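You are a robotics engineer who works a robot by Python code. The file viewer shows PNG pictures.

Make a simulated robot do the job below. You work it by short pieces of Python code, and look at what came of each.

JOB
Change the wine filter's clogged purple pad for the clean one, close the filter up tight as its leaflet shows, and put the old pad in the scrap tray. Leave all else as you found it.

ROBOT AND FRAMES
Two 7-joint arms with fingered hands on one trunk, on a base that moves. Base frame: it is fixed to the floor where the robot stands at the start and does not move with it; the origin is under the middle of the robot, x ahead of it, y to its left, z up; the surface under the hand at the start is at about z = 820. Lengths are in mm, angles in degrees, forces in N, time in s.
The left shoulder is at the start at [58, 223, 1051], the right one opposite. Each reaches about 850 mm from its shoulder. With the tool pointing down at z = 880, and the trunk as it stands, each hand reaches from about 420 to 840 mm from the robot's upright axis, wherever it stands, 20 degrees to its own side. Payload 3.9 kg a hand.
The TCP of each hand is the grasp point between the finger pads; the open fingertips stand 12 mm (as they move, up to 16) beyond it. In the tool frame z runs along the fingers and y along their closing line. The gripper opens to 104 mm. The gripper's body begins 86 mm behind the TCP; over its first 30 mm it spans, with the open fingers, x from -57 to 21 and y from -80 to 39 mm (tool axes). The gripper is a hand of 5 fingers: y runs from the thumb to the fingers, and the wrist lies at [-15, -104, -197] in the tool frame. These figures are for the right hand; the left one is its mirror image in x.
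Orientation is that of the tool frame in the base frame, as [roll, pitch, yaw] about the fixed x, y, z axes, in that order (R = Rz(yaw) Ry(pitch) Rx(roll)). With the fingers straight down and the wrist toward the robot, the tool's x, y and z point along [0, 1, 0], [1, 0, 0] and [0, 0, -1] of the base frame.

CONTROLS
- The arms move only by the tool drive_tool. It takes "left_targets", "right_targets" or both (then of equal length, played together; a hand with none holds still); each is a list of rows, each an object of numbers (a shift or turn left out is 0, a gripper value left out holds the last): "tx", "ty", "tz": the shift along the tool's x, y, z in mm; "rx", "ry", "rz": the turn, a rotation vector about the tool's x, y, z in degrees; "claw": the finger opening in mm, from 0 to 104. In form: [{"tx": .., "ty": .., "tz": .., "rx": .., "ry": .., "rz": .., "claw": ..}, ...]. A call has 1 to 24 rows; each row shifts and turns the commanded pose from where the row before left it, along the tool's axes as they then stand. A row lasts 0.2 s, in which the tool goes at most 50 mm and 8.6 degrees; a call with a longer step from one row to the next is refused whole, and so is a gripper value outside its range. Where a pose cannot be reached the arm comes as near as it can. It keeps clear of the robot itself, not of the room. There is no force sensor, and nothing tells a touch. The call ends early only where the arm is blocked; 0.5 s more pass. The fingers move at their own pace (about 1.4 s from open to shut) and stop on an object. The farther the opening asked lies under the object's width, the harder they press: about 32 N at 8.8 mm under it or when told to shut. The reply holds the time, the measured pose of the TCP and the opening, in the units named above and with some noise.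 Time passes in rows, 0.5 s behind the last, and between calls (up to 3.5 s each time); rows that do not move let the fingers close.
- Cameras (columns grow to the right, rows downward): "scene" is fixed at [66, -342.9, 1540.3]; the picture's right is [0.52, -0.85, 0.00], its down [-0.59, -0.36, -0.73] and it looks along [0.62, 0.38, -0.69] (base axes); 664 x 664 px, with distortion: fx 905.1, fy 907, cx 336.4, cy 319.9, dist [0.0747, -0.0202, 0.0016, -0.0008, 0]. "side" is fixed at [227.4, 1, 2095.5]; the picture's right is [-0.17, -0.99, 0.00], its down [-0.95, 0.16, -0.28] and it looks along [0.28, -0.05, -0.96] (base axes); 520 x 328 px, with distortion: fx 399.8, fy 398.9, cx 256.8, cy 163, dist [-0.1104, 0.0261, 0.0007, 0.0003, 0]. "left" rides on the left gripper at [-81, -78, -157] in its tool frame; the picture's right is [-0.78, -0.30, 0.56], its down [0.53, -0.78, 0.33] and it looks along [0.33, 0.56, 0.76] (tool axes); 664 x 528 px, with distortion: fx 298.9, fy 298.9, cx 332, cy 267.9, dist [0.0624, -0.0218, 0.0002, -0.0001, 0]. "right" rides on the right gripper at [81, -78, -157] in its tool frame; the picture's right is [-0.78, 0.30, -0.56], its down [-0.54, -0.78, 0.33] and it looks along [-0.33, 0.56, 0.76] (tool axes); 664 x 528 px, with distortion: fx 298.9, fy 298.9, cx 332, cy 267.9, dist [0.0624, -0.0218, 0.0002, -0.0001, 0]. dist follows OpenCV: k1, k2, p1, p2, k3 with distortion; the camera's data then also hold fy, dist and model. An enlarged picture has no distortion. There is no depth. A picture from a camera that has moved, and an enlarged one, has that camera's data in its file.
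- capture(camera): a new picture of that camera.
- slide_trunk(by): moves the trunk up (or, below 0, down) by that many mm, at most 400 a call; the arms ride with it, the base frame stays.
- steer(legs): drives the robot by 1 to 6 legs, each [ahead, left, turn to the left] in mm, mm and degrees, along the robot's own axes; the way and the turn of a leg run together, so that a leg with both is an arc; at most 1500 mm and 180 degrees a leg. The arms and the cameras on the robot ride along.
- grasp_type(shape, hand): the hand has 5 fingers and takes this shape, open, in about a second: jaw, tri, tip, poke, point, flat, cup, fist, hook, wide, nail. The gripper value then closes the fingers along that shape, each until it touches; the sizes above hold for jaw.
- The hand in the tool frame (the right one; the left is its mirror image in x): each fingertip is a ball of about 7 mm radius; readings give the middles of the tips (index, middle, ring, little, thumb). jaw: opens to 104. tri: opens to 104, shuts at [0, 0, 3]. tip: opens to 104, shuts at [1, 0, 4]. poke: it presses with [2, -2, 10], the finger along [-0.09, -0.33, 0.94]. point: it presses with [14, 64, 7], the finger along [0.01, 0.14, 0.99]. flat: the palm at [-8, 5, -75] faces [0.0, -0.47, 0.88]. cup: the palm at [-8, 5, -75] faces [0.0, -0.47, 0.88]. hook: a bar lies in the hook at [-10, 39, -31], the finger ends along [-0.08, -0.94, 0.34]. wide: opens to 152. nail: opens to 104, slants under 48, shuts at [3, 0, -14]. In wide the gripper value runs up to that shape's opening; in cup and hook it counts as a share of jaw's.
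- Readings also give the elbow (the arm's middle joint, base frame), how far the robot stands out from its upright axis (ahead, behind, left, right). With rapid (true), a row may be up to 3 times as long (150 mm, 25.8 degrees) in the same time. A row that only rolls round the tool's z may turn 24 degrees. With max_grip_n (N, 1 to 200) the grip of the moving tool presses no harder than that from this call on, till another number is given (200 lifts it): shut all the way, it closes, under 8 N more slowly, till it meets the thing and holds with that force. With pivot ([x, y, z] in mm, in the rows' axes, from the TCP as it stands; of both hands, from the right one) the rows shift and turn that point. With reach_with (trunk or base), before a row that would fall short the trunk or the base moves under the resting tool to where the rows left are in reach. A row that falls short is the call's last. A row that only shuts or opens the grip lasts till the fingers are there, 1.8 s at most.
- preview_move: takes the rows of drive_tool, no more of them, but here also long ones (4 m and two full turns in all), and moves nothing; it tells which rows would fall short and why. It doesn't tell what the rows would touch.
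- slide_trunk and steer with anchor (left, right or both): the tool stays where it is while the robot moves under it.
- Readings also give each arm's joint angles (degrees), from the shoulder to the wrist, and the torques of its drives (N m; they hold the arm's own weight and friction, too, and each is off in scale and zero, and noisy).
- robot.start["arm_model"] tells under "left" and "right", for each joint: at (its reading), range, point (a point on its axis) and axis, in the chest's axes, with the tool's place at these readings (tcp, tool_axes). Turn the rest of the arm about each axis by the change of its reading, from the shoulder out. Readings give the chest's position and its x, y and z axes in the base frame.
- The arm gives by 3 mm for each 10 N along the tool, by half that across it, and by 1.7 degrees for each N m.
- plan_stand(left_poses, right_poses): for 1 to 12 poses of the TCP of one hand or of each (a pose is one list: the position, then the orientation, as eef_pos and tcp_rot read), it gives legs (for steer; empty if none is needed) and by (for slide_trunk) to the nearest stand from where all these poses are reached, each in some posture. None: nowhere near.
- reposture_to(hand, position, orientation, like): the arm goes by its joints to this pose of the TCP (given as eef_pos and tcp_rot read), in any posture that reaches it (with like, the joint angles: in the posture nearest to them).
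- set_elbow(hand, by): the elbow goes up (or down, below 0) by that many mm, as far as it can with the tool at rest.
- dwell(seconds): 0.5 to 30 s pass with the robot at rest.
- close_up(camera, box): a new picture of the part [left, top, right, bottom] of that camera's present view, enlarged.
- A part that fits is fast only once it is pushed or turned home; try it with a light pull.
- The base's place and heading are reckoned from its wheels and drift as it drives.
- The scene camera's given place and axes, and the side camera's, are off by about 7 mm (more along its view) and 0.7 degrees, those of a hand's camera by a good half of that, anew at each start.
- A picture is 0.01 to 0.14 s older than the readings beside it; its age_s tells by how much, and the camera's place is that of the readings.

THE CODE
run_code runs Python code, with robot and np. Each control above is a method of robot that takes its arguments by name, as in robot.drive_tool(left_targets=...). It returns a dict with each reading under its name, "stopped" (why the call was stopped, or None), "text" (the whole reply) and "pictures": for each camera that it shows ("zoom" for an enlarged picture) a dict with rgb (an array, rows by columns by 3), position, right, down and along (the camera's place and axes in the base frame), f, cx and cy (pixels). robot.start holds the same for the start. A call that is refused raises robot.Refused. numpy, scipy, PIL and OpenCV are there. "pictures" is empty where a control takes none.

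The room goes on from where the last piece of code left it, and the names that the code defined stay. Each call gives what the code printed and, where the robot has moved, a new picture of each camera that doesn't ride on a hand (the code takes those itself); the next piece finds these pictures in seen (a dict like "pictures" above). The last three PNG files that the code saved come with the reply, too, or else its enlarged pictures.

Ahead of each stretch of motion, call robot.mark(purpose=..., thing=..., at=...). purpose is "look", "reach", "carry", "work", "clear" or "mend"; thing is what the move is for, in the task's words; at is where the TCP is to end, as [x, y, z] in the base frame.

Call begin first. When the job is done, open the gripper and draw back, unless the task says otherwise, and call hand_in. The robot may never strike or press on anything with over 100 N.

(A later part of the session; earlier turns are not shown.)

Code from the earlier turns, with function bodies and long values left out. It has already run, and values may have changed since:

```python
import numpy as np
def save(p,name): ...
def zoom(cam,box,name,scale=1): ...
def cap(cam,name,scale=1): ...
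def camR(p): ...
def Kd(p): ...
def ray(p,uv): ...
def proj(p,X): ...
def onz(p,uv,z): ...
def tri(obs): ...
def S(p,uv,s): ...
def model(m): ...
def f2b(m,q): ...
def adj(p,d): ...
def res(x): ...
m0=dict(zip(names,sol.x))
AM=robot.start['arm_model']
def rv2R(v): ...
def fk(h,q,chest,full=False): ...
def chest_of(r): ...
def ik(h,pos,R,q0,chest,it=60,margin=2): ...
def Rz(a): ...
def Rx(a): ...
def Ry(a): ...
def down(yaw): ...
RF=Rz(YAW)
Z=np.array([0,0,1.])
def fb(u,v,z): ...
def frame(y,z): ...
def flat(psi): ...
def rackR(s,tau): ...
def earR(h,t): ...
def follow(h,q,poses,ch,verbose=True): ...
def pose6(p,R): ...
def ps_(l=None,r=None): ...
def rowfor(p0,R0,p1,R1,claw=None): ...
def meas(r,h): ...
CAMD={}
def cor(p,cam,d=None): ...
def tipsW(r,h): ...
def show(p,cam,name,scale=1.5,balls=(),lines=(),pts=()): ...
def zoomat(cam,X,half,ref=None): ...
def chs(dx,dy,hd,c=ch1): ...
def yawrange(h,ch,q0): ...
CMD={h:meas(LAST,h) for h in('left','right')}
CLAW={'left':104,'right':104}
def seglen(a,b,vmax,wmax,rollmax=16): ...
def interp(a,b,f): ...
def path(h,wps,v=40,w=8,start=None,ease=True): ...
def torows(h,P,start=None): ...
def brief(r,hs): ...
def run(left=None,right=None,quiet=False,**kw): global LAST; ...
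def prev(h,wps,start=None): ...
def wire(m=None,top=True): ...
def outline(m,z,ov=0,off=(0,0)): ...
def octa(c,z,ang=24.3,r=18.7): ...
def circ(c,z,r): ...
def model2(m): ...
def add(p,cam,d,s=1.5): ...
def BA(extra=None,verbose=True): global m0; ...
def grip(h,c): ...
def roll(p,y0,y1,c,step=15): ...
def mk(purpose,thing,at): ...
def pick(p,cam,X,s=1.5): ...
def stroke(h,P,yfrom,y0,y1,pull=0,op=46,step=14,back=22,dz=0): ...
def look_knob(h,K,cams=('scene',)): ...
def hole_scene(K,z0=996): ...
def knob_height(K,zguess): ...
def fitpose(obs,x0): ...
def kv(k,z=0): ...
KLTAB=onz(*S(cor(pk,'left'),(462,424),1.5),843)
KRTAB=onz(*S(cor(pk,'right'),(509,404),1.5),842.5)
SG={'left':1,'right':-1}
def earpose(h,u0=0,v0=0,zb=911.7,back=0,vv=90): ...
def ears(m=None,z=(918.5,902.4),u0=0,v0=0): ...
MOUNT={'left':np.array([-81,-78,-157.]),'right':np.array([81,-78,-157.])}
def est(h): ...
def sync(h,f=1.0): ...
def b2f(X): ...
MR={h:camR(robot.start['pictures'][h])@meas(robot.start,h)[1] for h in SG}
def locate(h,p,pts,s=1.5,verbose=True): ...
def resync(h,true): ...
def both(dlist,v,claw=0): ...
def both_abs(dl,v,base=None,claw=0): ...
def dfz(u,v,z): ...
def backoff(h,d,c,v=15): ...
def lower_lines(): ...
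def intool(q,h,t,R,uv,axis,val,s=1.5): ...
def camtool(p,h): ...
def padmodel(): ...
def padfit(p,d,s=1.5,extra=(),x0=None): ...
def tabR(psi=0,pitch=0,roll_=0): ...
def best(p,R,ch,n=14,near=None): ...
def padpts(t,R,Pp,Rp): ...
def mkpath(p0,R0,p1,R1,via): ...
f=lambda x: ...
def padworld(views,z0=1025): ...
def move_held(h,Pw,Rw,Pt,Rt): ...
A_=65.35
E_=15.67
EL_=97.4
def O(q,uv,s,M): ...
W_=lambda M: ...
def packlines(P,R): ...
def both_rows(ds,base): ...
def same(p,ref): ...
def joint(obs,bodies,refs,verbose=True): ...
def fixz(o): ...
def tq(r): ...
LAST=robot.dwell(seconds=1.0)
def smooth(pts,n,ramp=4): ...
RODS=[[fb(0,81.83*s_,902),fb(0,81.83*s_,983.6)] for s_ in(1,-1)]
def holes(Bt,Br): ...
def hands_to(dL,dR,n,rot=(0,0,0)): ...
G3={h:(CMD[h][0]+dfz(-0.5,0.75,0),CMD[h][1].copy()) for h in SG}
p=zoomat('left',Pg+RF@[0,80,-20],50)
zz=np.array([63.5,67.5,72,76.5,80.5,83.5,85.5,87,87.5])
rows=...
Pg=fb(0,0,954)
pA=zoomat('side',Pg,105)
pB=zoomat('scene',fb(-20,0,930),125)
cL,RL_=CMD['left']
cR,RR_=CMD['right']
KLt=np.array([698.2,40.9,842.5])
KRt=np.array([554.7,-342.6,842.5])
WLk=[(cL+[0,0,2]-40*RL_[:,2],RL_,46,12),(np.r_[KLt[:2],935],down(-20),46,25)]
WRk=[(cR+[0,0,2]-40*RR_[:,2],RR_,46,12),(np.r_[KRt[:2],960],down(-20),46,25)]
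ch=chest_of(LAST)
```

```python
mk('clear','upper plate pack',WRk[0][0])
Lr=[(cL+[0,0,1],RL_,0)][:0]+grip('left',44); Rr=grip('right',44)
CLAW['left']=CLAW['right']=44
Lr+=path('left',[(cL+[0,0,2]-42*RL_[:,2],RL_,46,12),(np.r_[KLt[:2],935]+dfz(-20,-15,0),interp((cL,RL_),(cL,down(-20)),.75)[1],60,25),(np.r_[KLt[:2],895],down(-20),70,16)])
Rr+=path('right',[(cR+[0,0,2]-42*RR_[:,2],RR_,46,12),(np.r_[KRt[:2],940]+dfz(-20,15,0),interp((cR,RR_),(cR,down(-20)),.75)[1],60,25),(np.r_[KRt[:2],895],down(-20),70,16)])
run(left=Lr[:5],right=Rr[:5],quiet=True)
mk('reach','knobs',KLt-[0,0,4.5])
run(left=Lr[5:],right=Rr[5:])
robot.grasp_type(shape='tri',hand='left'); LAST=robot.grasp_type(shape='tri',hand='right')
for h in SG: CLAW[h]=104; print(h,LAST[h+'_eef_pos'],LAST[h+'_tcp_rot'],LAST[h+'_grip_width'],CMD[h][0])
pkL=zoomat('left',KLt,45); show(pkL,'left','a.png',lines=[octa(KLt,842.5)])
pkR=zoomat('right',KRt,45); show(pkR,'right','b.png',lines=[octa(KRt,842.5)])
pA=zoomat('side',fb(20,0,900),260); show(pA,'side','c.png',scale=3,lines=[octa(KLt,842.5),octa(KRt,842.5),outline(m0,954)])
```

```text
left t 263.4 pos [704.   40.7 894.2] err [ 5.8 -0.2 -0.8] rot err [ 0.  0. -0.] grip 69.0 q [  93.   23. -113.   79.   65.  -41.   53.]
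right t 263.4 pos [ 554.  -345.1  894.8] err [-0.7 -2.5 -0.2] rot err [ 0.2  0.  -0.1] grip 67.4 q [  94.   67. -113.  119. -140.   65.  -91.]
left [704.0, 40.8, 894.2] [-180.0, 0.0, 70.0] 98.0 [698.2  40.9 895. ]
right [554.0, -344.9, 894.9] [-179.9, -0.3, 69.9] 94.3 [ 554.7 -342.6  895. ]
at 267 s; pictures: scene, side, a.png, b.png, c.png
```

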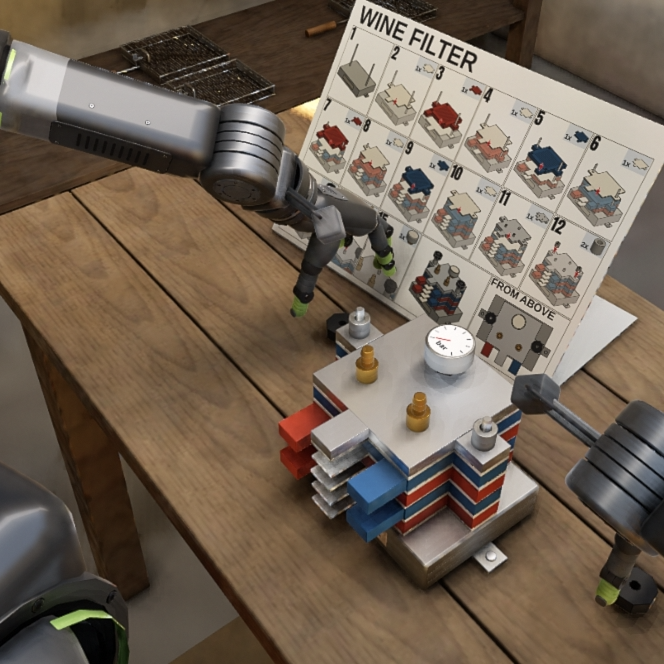

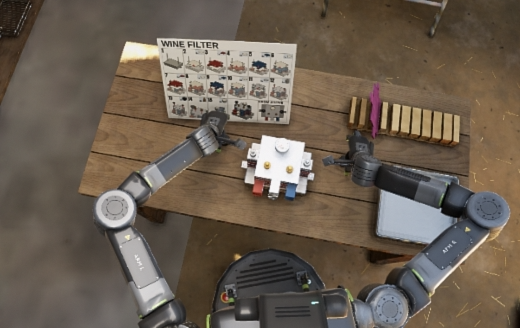

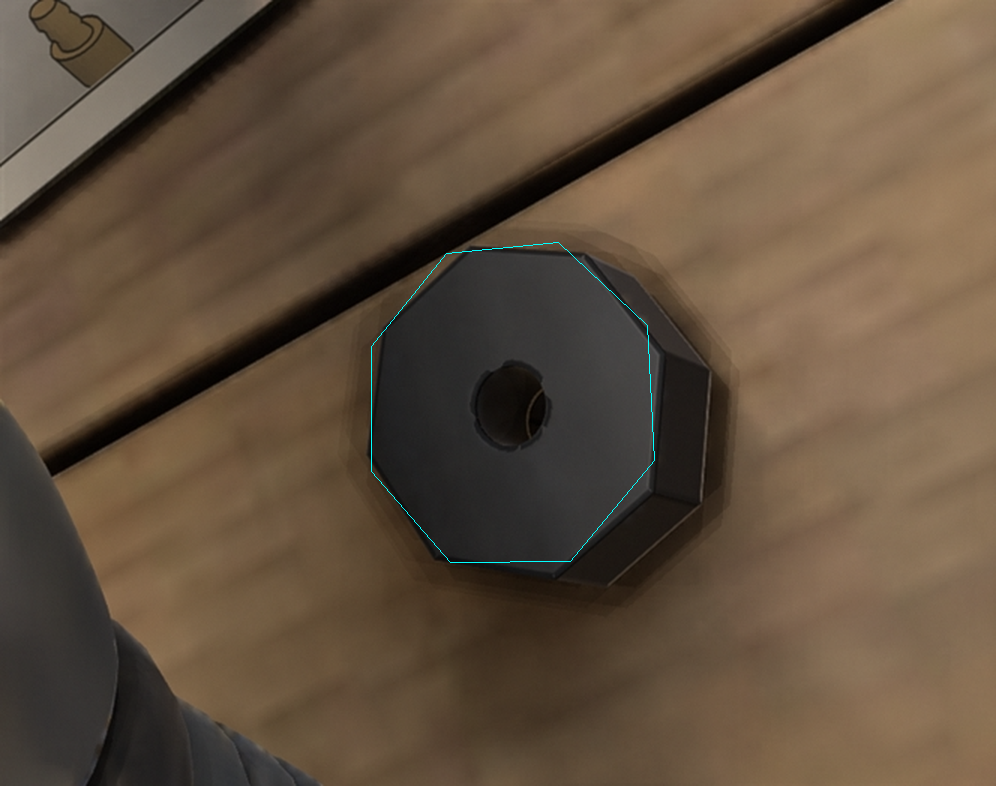

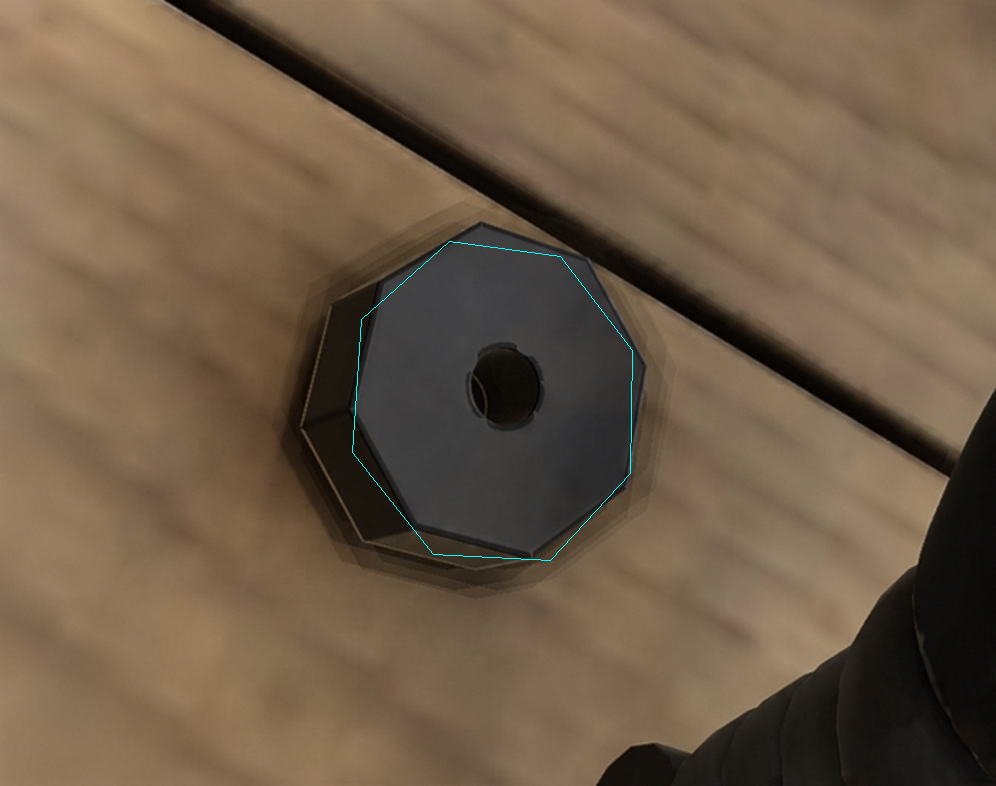

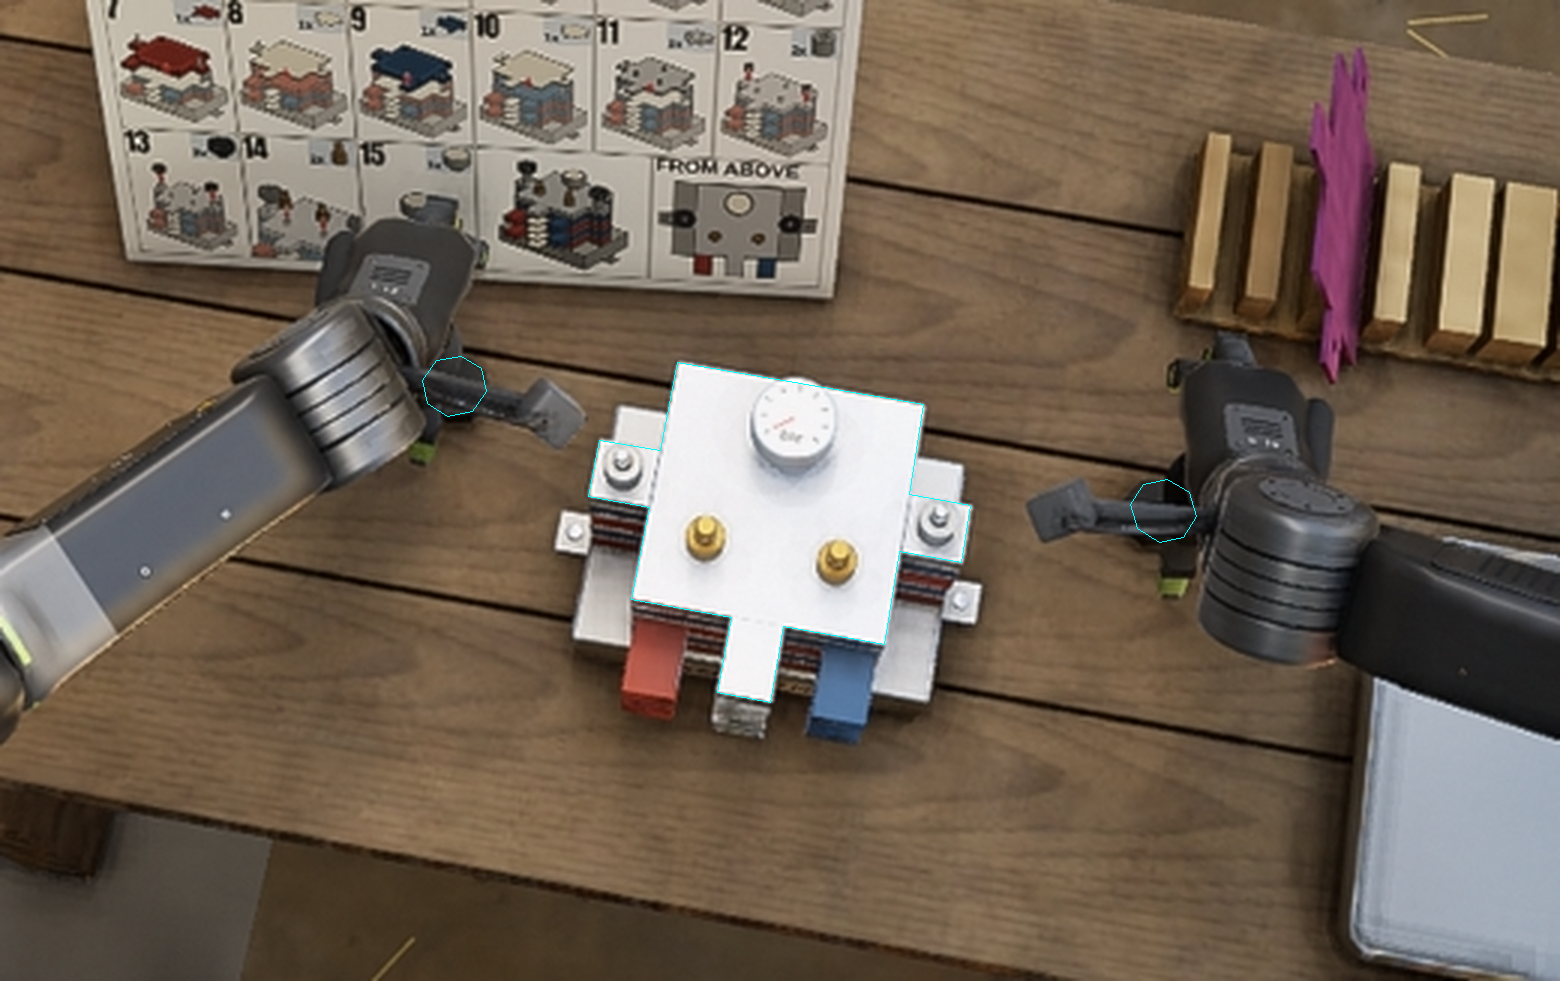

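```python
def octfit(p,cam,uvs,z,s=1.5):
    q=cor(p,cam); X=np.array([onz(*S(q,uv,s),z) for uv in uvs]); c=X.mean(0)
    an=np.degrees(np.arctan2(X[:,1]-c[1],X[:,0]-c[0])); a8=np.degrees(np.angle(np.exp(1j*np.radians(an*8)).mean()))/8
    return c,np.linalg.norm(X-c,axis=1).mean(),a8%45
def camtcp(p,h):
    R=camR(p).T@MR[h]; return np.array(p['position'])-R@MOUNT[h],R
KT={}
for h,p,uvs in(('left',pkL,[(470,245),(586,255),(664,349),(653,489),(553,578),(436,558),(367,452),(380,331)]),('right',pkR,[(480,222),(588,260),(646,369),(629,487),(531,555),(413,523),(353,410),(378,281)])):
    c,rad,an=octfit(p,h,uvs,843.2); t_,R_=camtcp(p,h); KT[h]=(c,an,t_)
    print(h,c,'r',rad,'vertex angle',an,'flats at',an-22.5,'camtcp',t_,'reading',LAST[h+'_eef_pos'],'knob-tcp',c-t_)
    print(LAST[h+'_fingertips'])
```

```text
left [697.2  40.6 843.2] r 18.937312787249006 vertex angle 16.19116241951812 flats at -6.308837580481882 camtcp [702.   42.9 893.5] reading [704.0, 40.8, 894.2] knob-tcp [ -4.8  -2.2 -50.3]
[[-8.6, 59.2, 2.7], [9.2, 59.1, 4.2], [25.5, -7.2, -56.0], [36.4, -8.0, -62.3], [-0.8, -59.6, 1.2]]
right [ 556.1 -342.8  843.2] r 18.851678677913323 vertex angle 14.113805072592527 flats at -8.386194927407473 camtcp [ 556.1 -345.3  895.4] reading [554.0, -344.9, 894.9] knob-tcp [ -0.    2.5 -52.2]
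[[8.7, 58.0, 3.1], [-8.8, 54.6, 3.1], [-23.9, -7.2, -55.7], [-36.0, -8.2, -62.7], [-0.4, -59.0, 2.3]]
at 267 s; pictures: none, as the robot has not moved
```

```python
resync('left',KT['left'][2]); resync('right',KT['right'][2])
cK=KT['left'][0]; yK=-51.3
tg=np.r_[cK[:2],838.7]
mk('reach','left knob',tg)
rows=path('left',[(tg+[0,0,22],down(yK),56,12),(tg+[0,0,4],down(yK),50,9),(tg,down(yK),50,4)])
run(left=rows+[(tg,down(yK),50)])
print(LAST['left_fingertips'])
p=zoomat('left',cK,45); pk1=p; show(p,'left','a.png',lines=[octa(cK,843.2,KT['left'][1])],balls=tipsW(LAST,'left')[[0,1,4]])
```

```text
left t 268.6 pos [697.1  39.  836.4] err [-0.1 -1.6 -2.3] rot err [-0.2 -0.   0. ] grip 49.9 q [  83.   24. -105.   67.   98.  -33.  -12.]
[[-9.2, 32.1, 3.4], [8.4, 31.9, 3.7], [25.6, -6.6, -55.1], [36.3, -8.9, -63.0], [-0.3, -33.1, 3.1]]
at 269 s; pictures: scene, side, a.png
```

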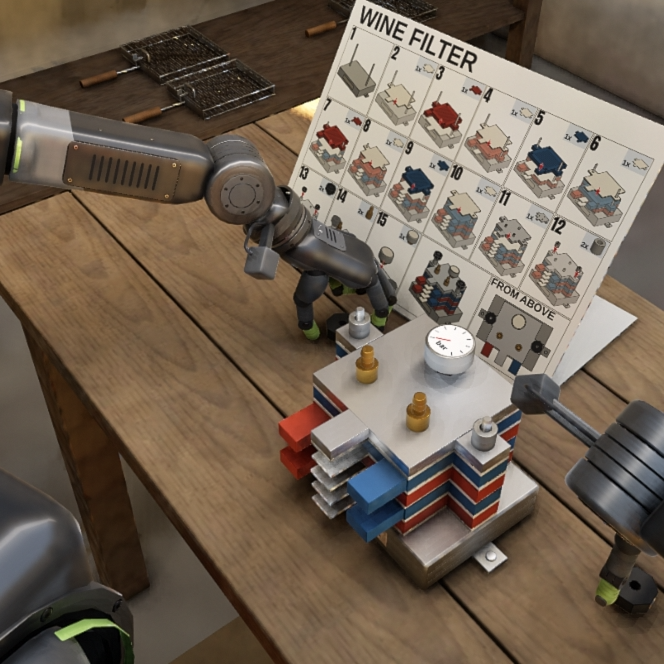

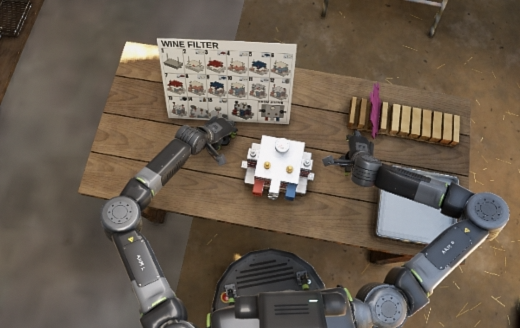

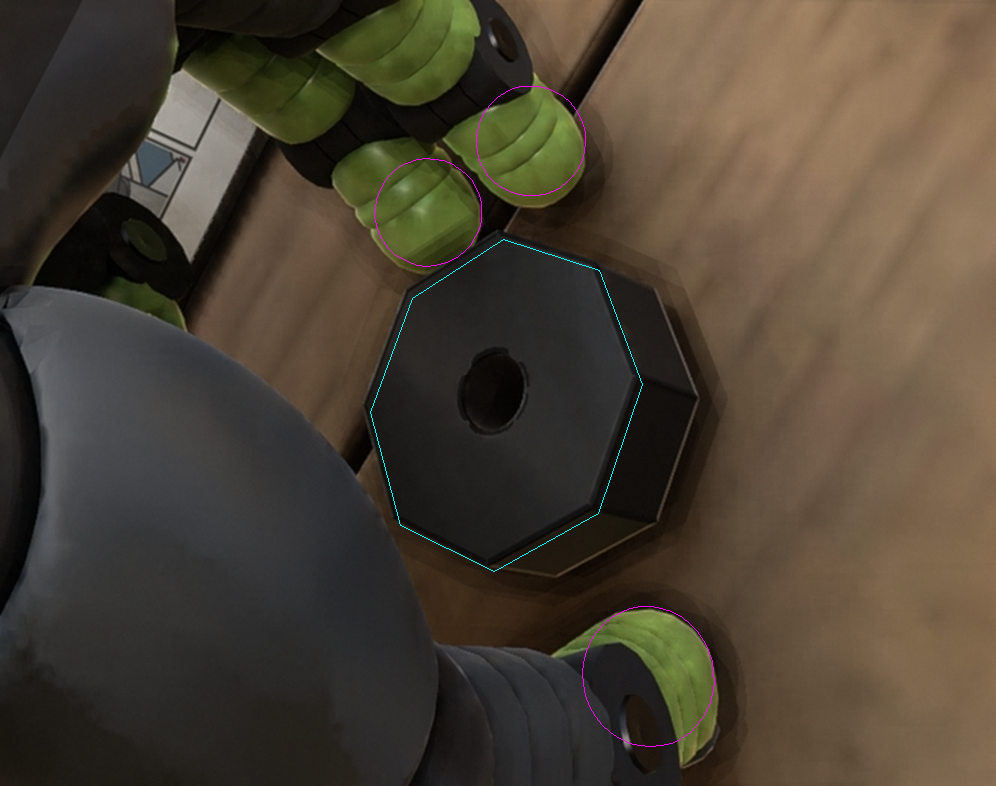

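```python
def knobtool(p,h,top,bot={},s=1.5,hole=None,verbose=True):
    """top: list of 8 uv (None if hidden), clockwise in the picture; bot: {index:uv}. Knob pose in the tool frame."""
    q=cor(p,h); t_,R_=camtcp(p,h)
    kv2=lambda k,z=0,r=18.85:[r*np.cos(np.radians(-45*k)),r*np.sin(np.radians(-45*k)),z]
    obs=[O(q,uv,s,kv2(k,-.3)) for k,uv in enumerate(top) if uv is not None]+[O(q,uv,s,kv2(k,-13.7)) for k,uv in bot.items()]
    if hole: obs.append(O(q,hole,s,(0,0,0)))
    best=None
    for y_ in np.radians(np.arange(0,360,45)):
        P,R,rms=fitpose(obs,np.r_[t_+[0,0,5],0,0,y_])
        if R[2,2]>.8 and(best is None or rms<best[2]): best=(P,R,rms)
    P,R,rms=best
    if verbose: print('knob top in tool',(R_.T@(P-t_)).round(2).tolist(),'axis in tool',(R_.T@R[:,2]).round(3).tolist(),'world',P.round(1),'axis',R[:,2].round(3).tolist(),'vertex0 angle',np.degrees(np.arctan2(R[1,0],R[0,0])).round(1),'rms',round(rms,2))
    return R_.T@(P-t_),R_.T@R
_=knobtool(pk1,'left',[(500,229),(597,262),(638,378),(594,508),(490,565),(396,519),(364,403),(407,290)],{1:(657,289),2:(699,398),3:(658,523),4:(556,577)},hole=(493,391))
print(octfit(pk1,'left',[(500,229),(597,262),(638,378),(594,508),(490,565),(396,519),(364,403),(407,290)],843.2),camtcp(pk1,'left')[0])
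```

```text
knob top in tool [1.2, 0.48, -8.39] axis in tool [0.004, -0.0, -1.0] world [697.   40.  844.9] axis [0.003, 0.005, 1.0] vertex0 angle -74.3 rms 0.51
(array([698.1,  39.9, 843.2]), np.float64(19.008930647084618), np.float64(15.936064653973613)) [695.8  39.6 836.5]
at 269 s; pictures: none, as the robot has not moved
```

```python
c=CMD['left'][0]+np.array([1.0,0.3,2.8])
mk('reach','left knob',c)
run(left=[(c,down(yK),44),(c,down(yK),0)]+[(c,down(yK),0)]*5,max_grip_n=15)
print(LAST['left_fingertips'])
KLa=np.array([594.1,-41.5])
mk('carry','left knob',np.r_[KLa,1004])
D_=smooth([c,c+[0,0,40],c+[-8,-6,130],np.r_[KLa+[40,30],1014],np.r_[KLa,1014]],16,3)
ys=yK+(60-yK)*np.clip((np.arange(1,17)-2.5)/13.,0,1)
run(left=[(p_,down(y_),0) for p_,y_ in zip(D_,ys)])
print(LAST['left_fingertips'])
Kc=np.r_[KLa,1019]
pk2=zoomat('left',Kc-[0,0,12],45); show(pk2,'left','a.png',lines=RODS)
pB=zoomat('scene',np.r_[KLa,1000],45); show(pB,'scene','b.png',lines=RODS+[octa(Kc,1019)])
pA=zoomat('side',np.r_[KLa,1000],45); show(pA,'side','c.png',scale=2,lines=RODS+[octa(Kc,1019)])
```

```text
left t 270.7 pos [699.3  38.8 839.5] err [ 1.1 -2.1 -2. ] rot err [-0.2 -0.   0. ] grip 29.9 q [  83.   24. -105.   67.   99.  -34.  -13.]
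[[-9.5, 21.6, 4.5], [9.2, 19.5, 3.2], [25.0, -7.0, -63.1], [36.6, -6.7, -67.8], [0.6, -23.6, 2.9]]
left t 274.4 pos [ 594.   -45.7 1015.7] err [-0.1 -4.2  1.7] rot err [-0.   0.1  0.1] grip 27.5 q [ 104.   -3. -103.   76.   80. -107.  135.]
[[-9.5, 21.6, 4.5], [9.2, 19.5, 3.2], [25.1, -3.7, -64.4], [37.0, -6.3, -70.2], [0.6, -22.1, 2.8]]
at 276 s; pictures: scene, side, a.png, b.png, c.png
```

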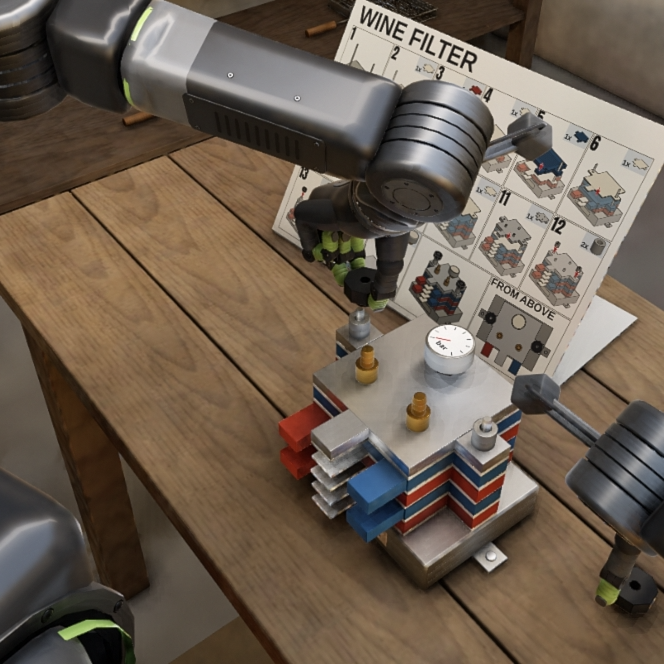

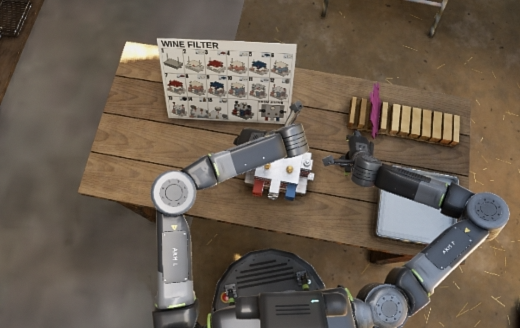

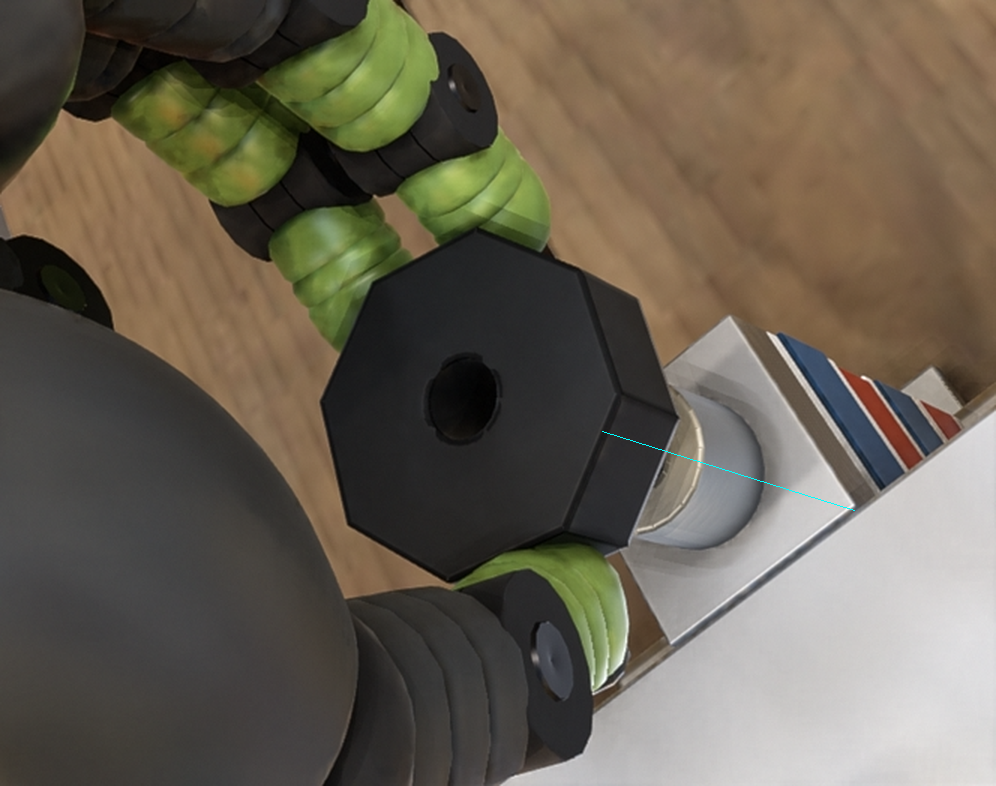

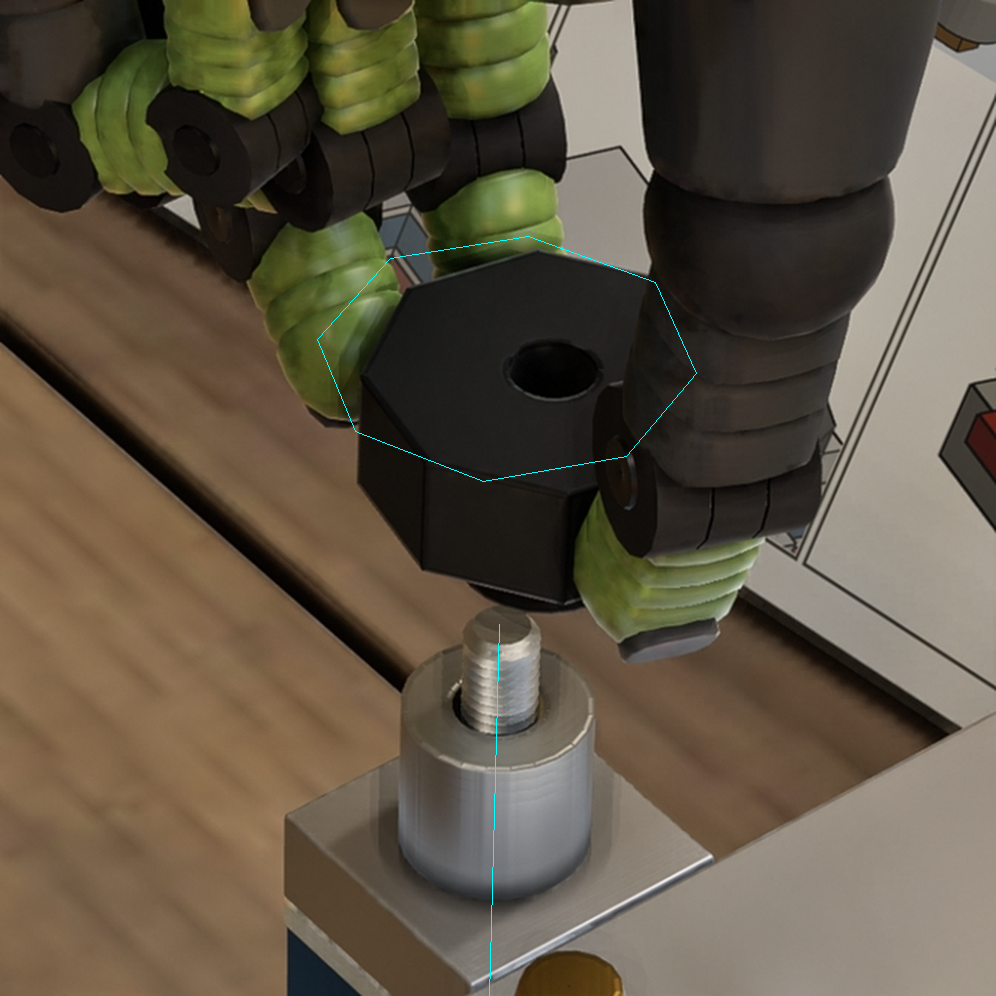

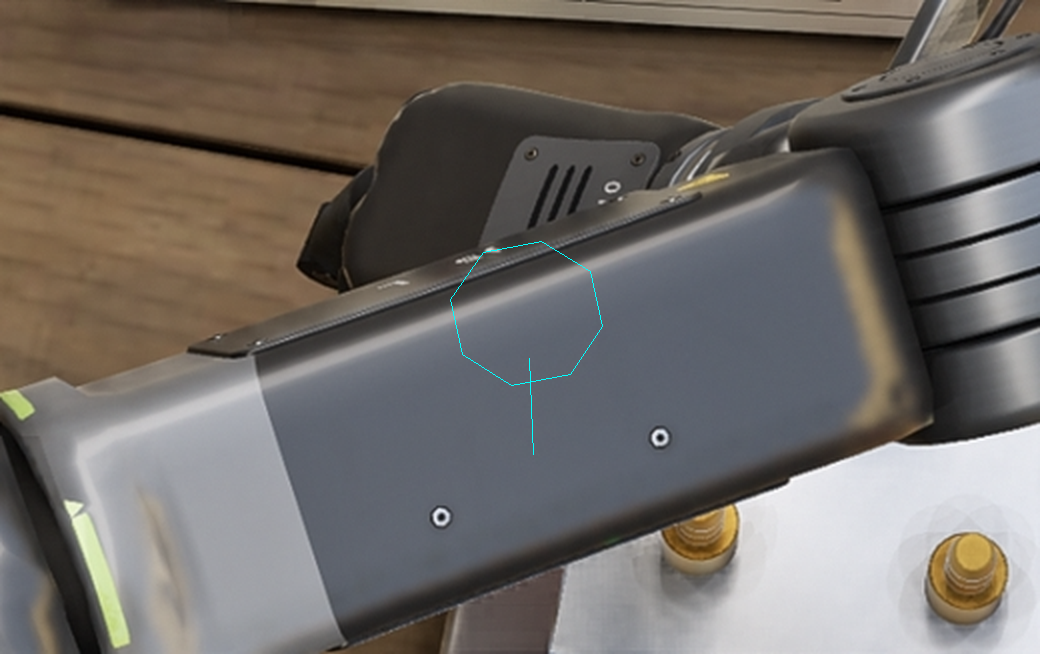

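```python
pD=robot.capture(camera='left')['pictures']['left']; show(pD,'left','a.png',scale=2,lines=[outline(m0,954)]+RODS)
def bright(p,g=0.55):
    q=dict(p); q['rgb']=(255*(np.asarray(p['rgb'])/255.)**g).astype(np.uint8); return q
show(bright(pk2),'left','b.png'); show(bright(pB),'scene','c.png')
```

```text
at 278 s; pictures: a.png, b.png, c.png
```

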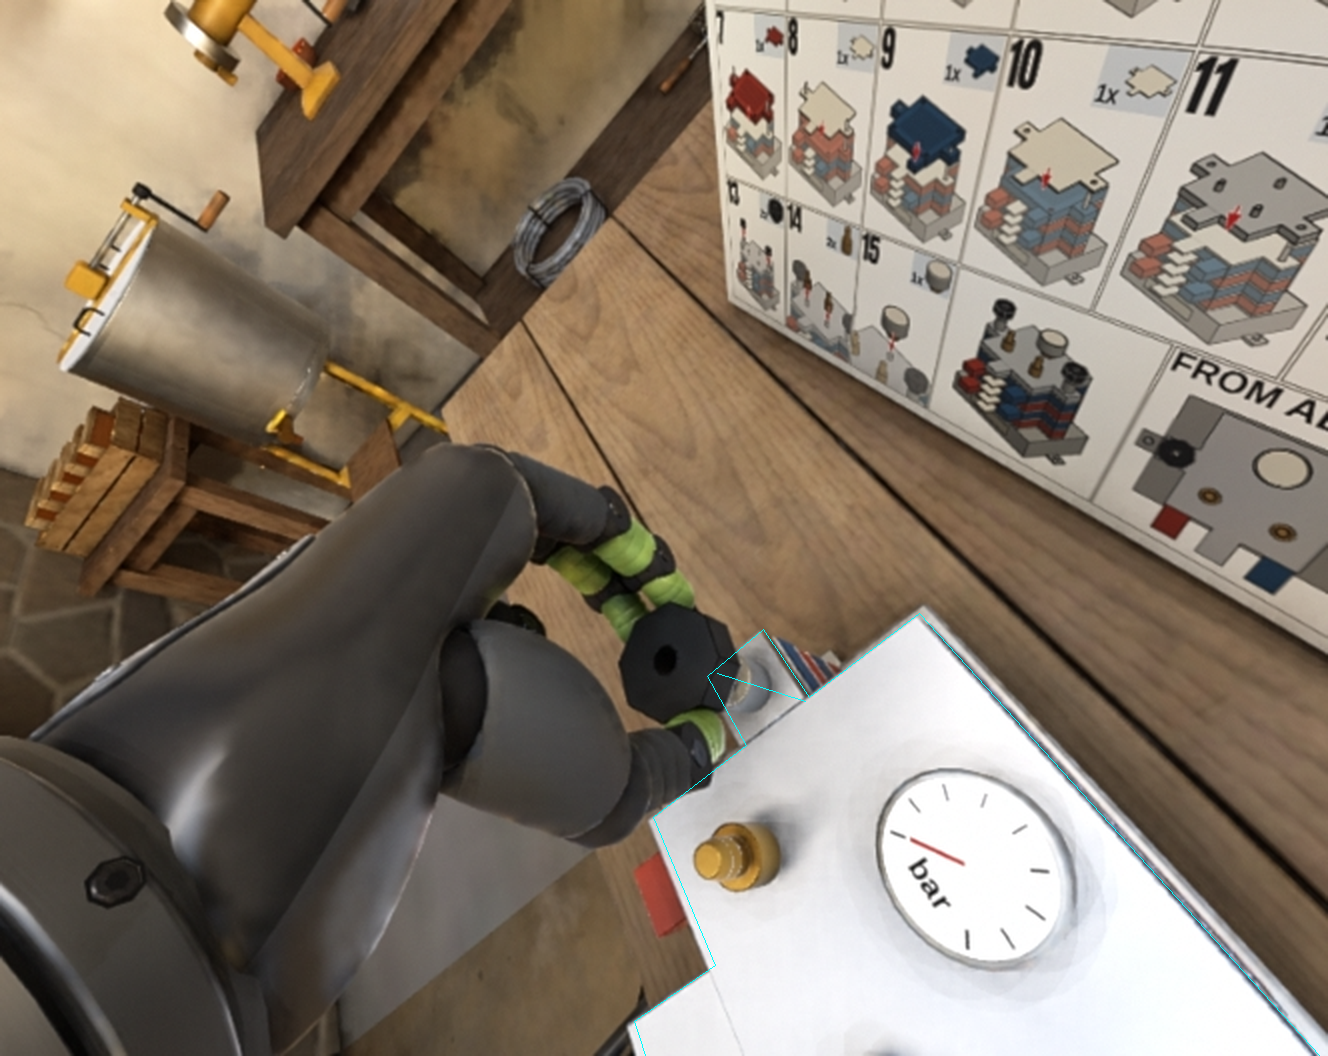

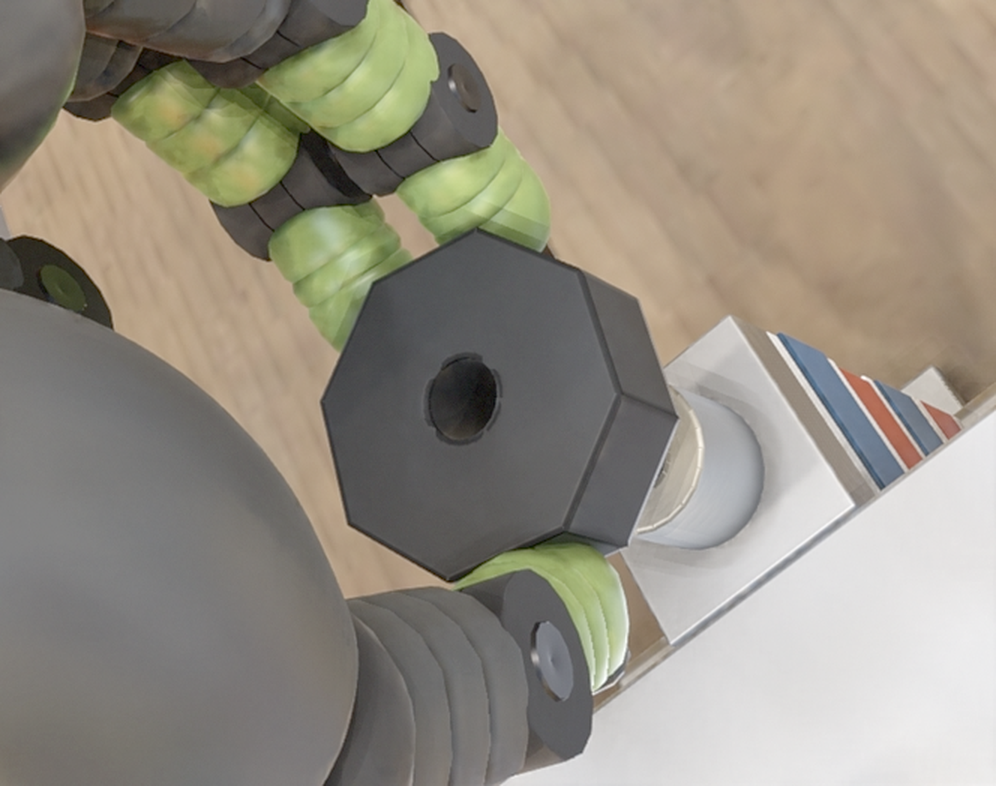

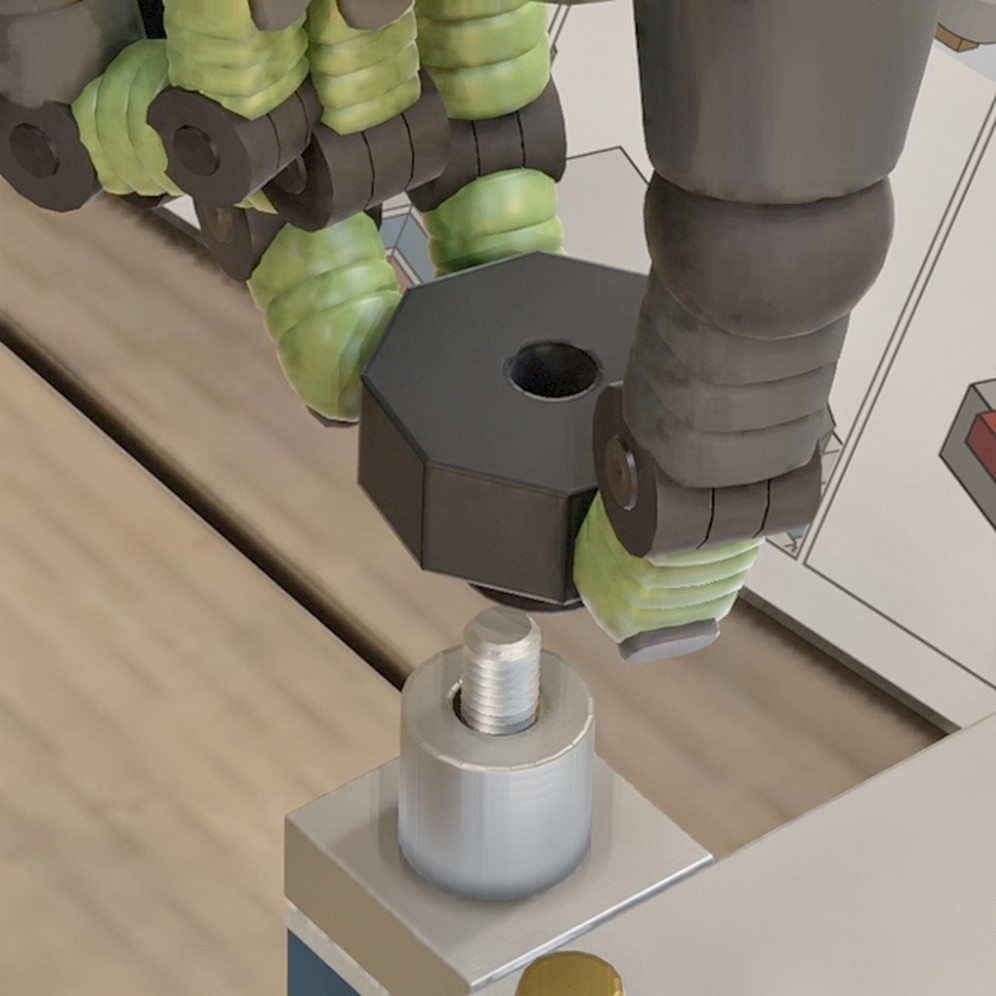

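```python
kv2=lambda k,z=-.3,r=18.85:(r*np.cos(np.radians(-45*k)),r*np.sin(np.radians(-45*k)),z)
TP=lambda u,v,z=954.:fb(u,v,z)
ob=[('left',pk2,uv,1.5,'knob',kv2(k)) for k,uv in enumerate([(477,229),(581,268),(622,393),(566,530),(451,582),(349,524),(321,402),(373,282)])]
ob+=[('left',pk2,uv,1.5,'knob',kv2(k,-13.7)) for k,uv in{1:(638,298),2:(678,417),3:(629,545)}.items()]+[('left',pk2,(463,398),1.5,'knob',(0,0,0))]
ob+=[('scene',pB,uv,1.5,'knob',kv2(k)) for k,uv in{0:(538,251),7:(404,291),6:(360,377),5:(427,463),4:(569,495)}.items()]+[('scene',pB,uv,1.5,'knob',kv2(k,-13.7)) for k,uv in{6:(357,481),5:(423,569),4:(566,603)}.items()]+[('scene',pB,(553,370),1.5,'knob',(0,0,0))]
ob+=[('left',pk2,(731,316),1.5,'top',(E_,EL_,0)),('left',pk2,(857,505),1.5,'top',(E_,A_,0)),('left',pk2,(670,645),1.5,'top',(-E_,A_,0)),('left',pD,(923,606),2,'top',(A_,A_,0)),('left',pD,(648,820),2,'top',(-A_,A_,0)),('left',pD,(711,968),2,'top',(-A_,13.5,0)),('left',pD,(628,1026),2,'top',(-105.2,13.5,0))]
ob+=[('scene',pB,(285,817),1.5,'top',(-E_,EL_,0)),('scene',pB,(714,857),1.5,'top',(E_,A_,0)),('scene',pB,(470,991),1.5,'top',(-E_,A_,0))]
B,T=joint(ob,{'knob':(np.r_[KLa,1019],Rz(37),range(6)),'top':(fb(0,0,954),RF,(0,1,5))},{'left':pD})
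rodL=onz(*S(cor(pB,'scene'),(501,626),1.5),983.6); print('rod tip',rodL)
def bore(Bk,rod):
    P,R=Bk; b=P+R@[0,0,-24]; print('bore bottom - rod tip',(b-rod).round(2).tolist(),'top',(P-rod).round(2).tolist(),'axis',R[:,2].round(4).tolist(),'vertex0',np.degrees(np.arctan2(R[1,0],R[0,0])).round(1)); return b
bb=bore(B['knob'],rodL); print(T['left'],B['knob'][0]-T['left'])
```

```text
res [2.0, 1.5, 0.9, 0.4, 1.6, 1.8, 0.9, 0.4, 1.4, 2.0, 1.3, 0.8, 1.3, 1.5, 0.2, 0.8, 0.9, 0.3, 0.7, 1.5, 0.3, 6.1, 3.0, 3.7, 10.2, 2.6, 2.9, 0.8, 0.7, 0.5, 1.9]
knob [2.82, 78.19, 1018.14] rot [0.02, 2.08, 55.13]
top [0.24, 0.11, 954.0] rot [0.0, 0.0, -0.06]
left tcp [  -0.    80.  1010.4] cmd [  -0.    81.9 1014. ]
rod tip [593.9 -41.8 983.6]
bore bottom - rod tip [0.7, -4.26, 10.56] top [1.53, -4.16, 34.54] axis [0.0346, 0.004, 0.9994] vertex0 34.7
[ 593.5  -43.2 1010.4] [ 2.  -2.7  7.7]
at 278 s; pictures: none, as the robot has not moved
```

```python
pD=robot.capture(camera='left')['pictures']['left']
pk3=zoomat('left',fb(10,70,975),85); show(bright(pk3,.8),'left','a.png',scale=2,lines=[outline(m0,954)])
pB=zoomat('scene',np.r_[KLa,1000],45); show(bright(pB),'scene','b.png')
print(camtcp(pD,'left')[0],camtcp(pk2,'left')[0],camtcp(pk3,'left')[0], CAMD['left'])
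```

```text
[ 593.3  -44.  1015. ] [ 592.8  -44.2 1014.1] [ 593.3  -44.  1015. ] [-0.9 -6.1  1.1 -0.2 -0.   0.1]
at 281 s; pictures: a.png, b.png
```

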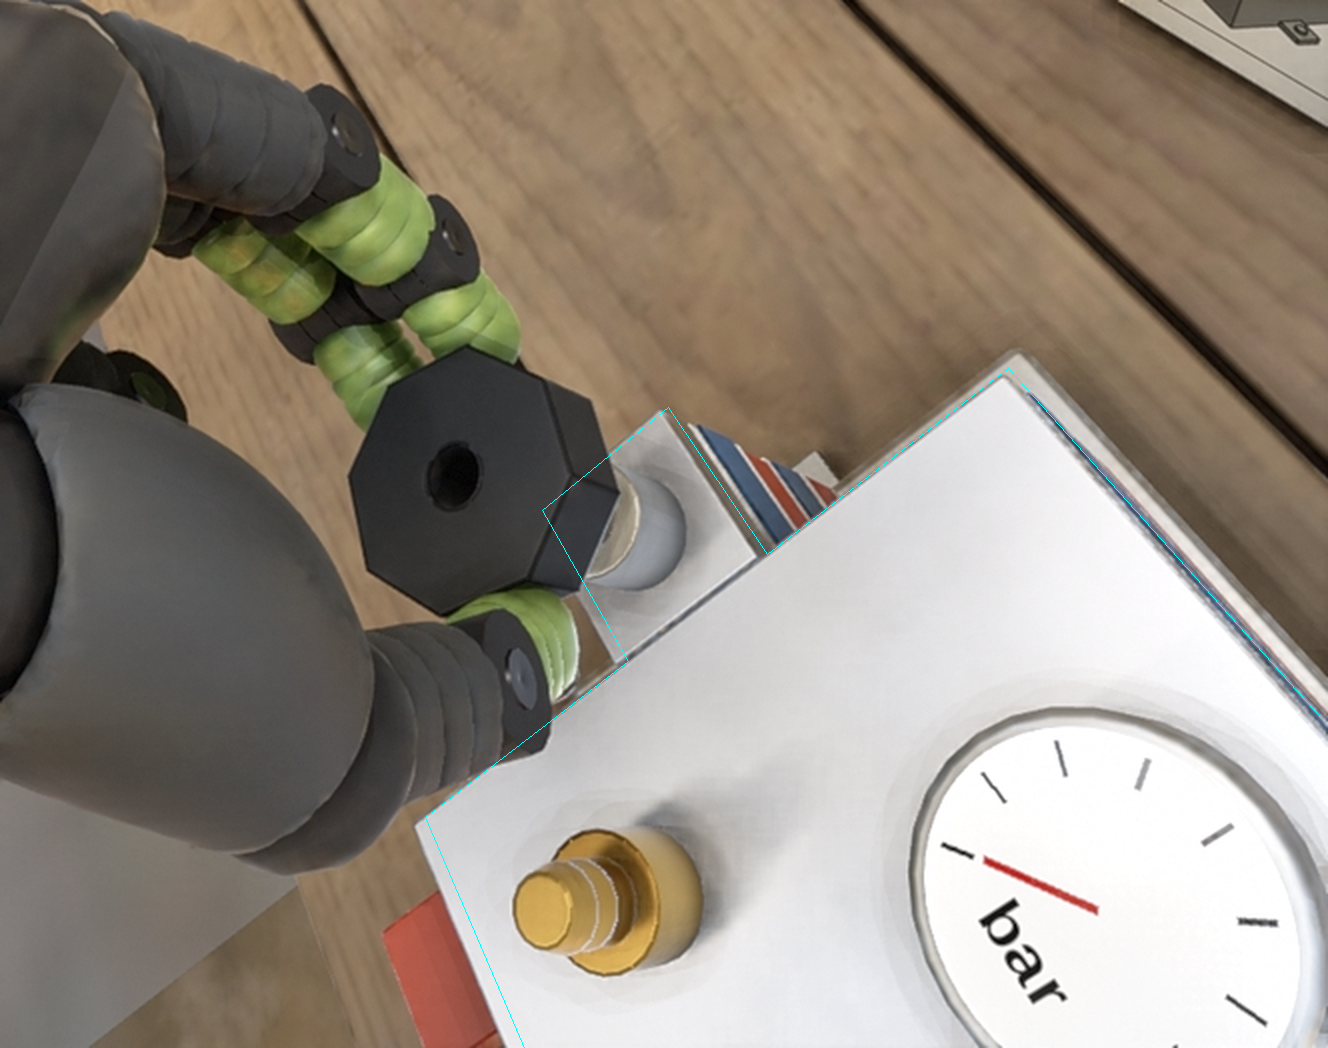

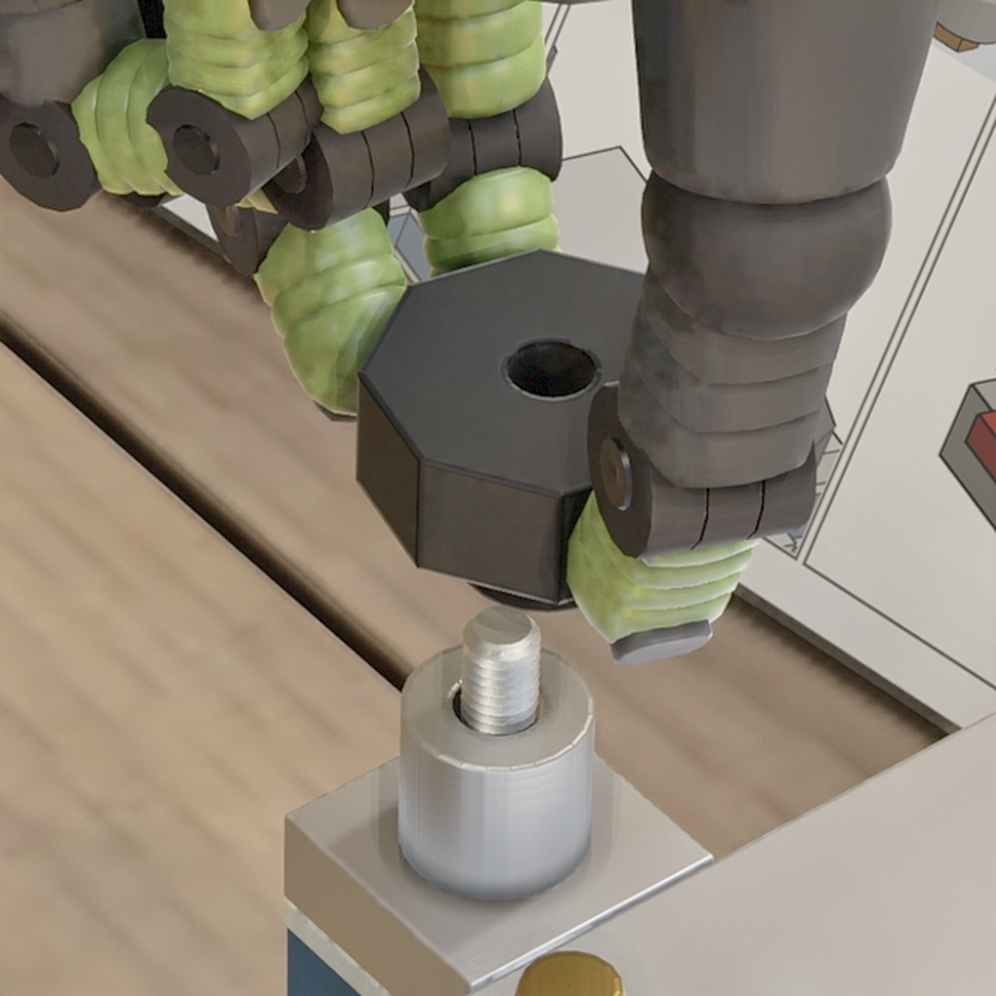

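```python
def kobs(cam,p,s,top,bot={},hole=None):
    o=[(cam,p,uv,s,'knob',kv2(k)) for k,uv in top.items()]+[(cam,p,uv,s,'knob',kv2(k,-13.7)) for k,uv in bot.items()]
    return o+([(cam,p,hole,s,'knob',(0,0,0))] if hole else [])
ob=kobs('left',pk3,2,dict(enumerate([(466,347),(545,378),(573,475),(529,579),(443,615),(366,570),(348,477),(389,386)])),{1:(590,402),2:(619,492),3:(579,592)},(455,476))
ob+=kobs('scene',pB,1.5,{0:(540,250),7:(407,287),6:(358,373),5:(420,461),4:(563,495)},{6:(356,478),5:(417,567),4:(560,603)},(551,368))
ob+=[('left',pk3,uv,2,'top',M) for uv,M in[((663,410),(E_,EL_,0)),((760,556),(E_,A_,0)),((617,664),(-E_,A_,0)),((1005,375),(A_,A_,0)),((415,826),(-A_,A_,0))]]
ob+=[('scene',pB,(285,817),1.5,'top',(-E_,EL_,0)),('scene',pB,(714,857),1.5,'top',(E_,A_,0)),('scene',pB,(470,991),1.5,'top',(-E_,A_,0))]
B,T=joint(ob,{'knob':(np.r_[KLa,1019],Rz(37),range(6)),'top':(fb(0,0,954),RF,(0,1,5))},{'left':pD})
bb=bore(B['knob'],rodL); print(T['left'],B['knob'][0]-T['left'])
```

```text
res [1.6, 0.7, 0.7, 0.7, 2.0, 1.7, 0.6, 0.6, 1.3, 1.4, 0.6, 1.0, 0.6, 0.7, 0.2, 0.7, 1.3, 0.1, 0.6, 1.6, 0.4, 1.7, 2.2, 2.4, 1.8, 2.7, 0.2, 1.4, 2.1]
knob [2.69, 78.5, 1018.34] rot [-0.62, 1.37, 53.79]
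top [0.02, -0.27, 954.0] rot [0.0, 0.0, -0.13]
left tcp [   1.2   79.3 1012.6] cmd [  -0.    81.9 1014. ]
bore bottom - rod tip [1.0, -4.14, 10.75] top [1.52, -3.82, 34.74] axis [0.0218, 0.013, 0.9997] vertex0 33.4
[ 594.3  -44.3 1012.6] [ 1.1 -1.3  5.8]
at 281 s; pictures: none, as the robot has not moved
```

```python
c,R=CMD['left']; ax=B['knob'][1][:,2]
Dr=rv2R(np.cross(ax,Z)*0.7)
newt=(rodL+[0,0,2.0])+Dr@(T['left']-bb)
c2=c+(newt-T['left']); print(c2-c)
run(left=path('left',[(c2,Dr@R,0,3.5)]))
pD=robot.capture(camera='left')['pictures']['left']
pk3=zoomat('left',fb(10,70,975),85); show(bright(pk3,.8),'left','a.png',scale=2,lines=[outline(m0,954)])
pB=zoomat('scene',np.r_[KLa,1000],45); show(bright(pB),'scene','b.png',lines=[octa(rodL,1009.3,33.4,18.85),[rodL,rodL+[0,0,26]]])
```

```text
[-1.3  4.  -8.7]
left t 284.3 pos [ 593.3  -41.4 1005.8] err [ 0.5 -3.9  0.5] rot err [-0.1  0.2 -0.1] grip 27.5 q [ 104.   -2. -102.   78.   78. -108.  136.]
at 285 s; pictures: scene, side, a.png, b.png
```

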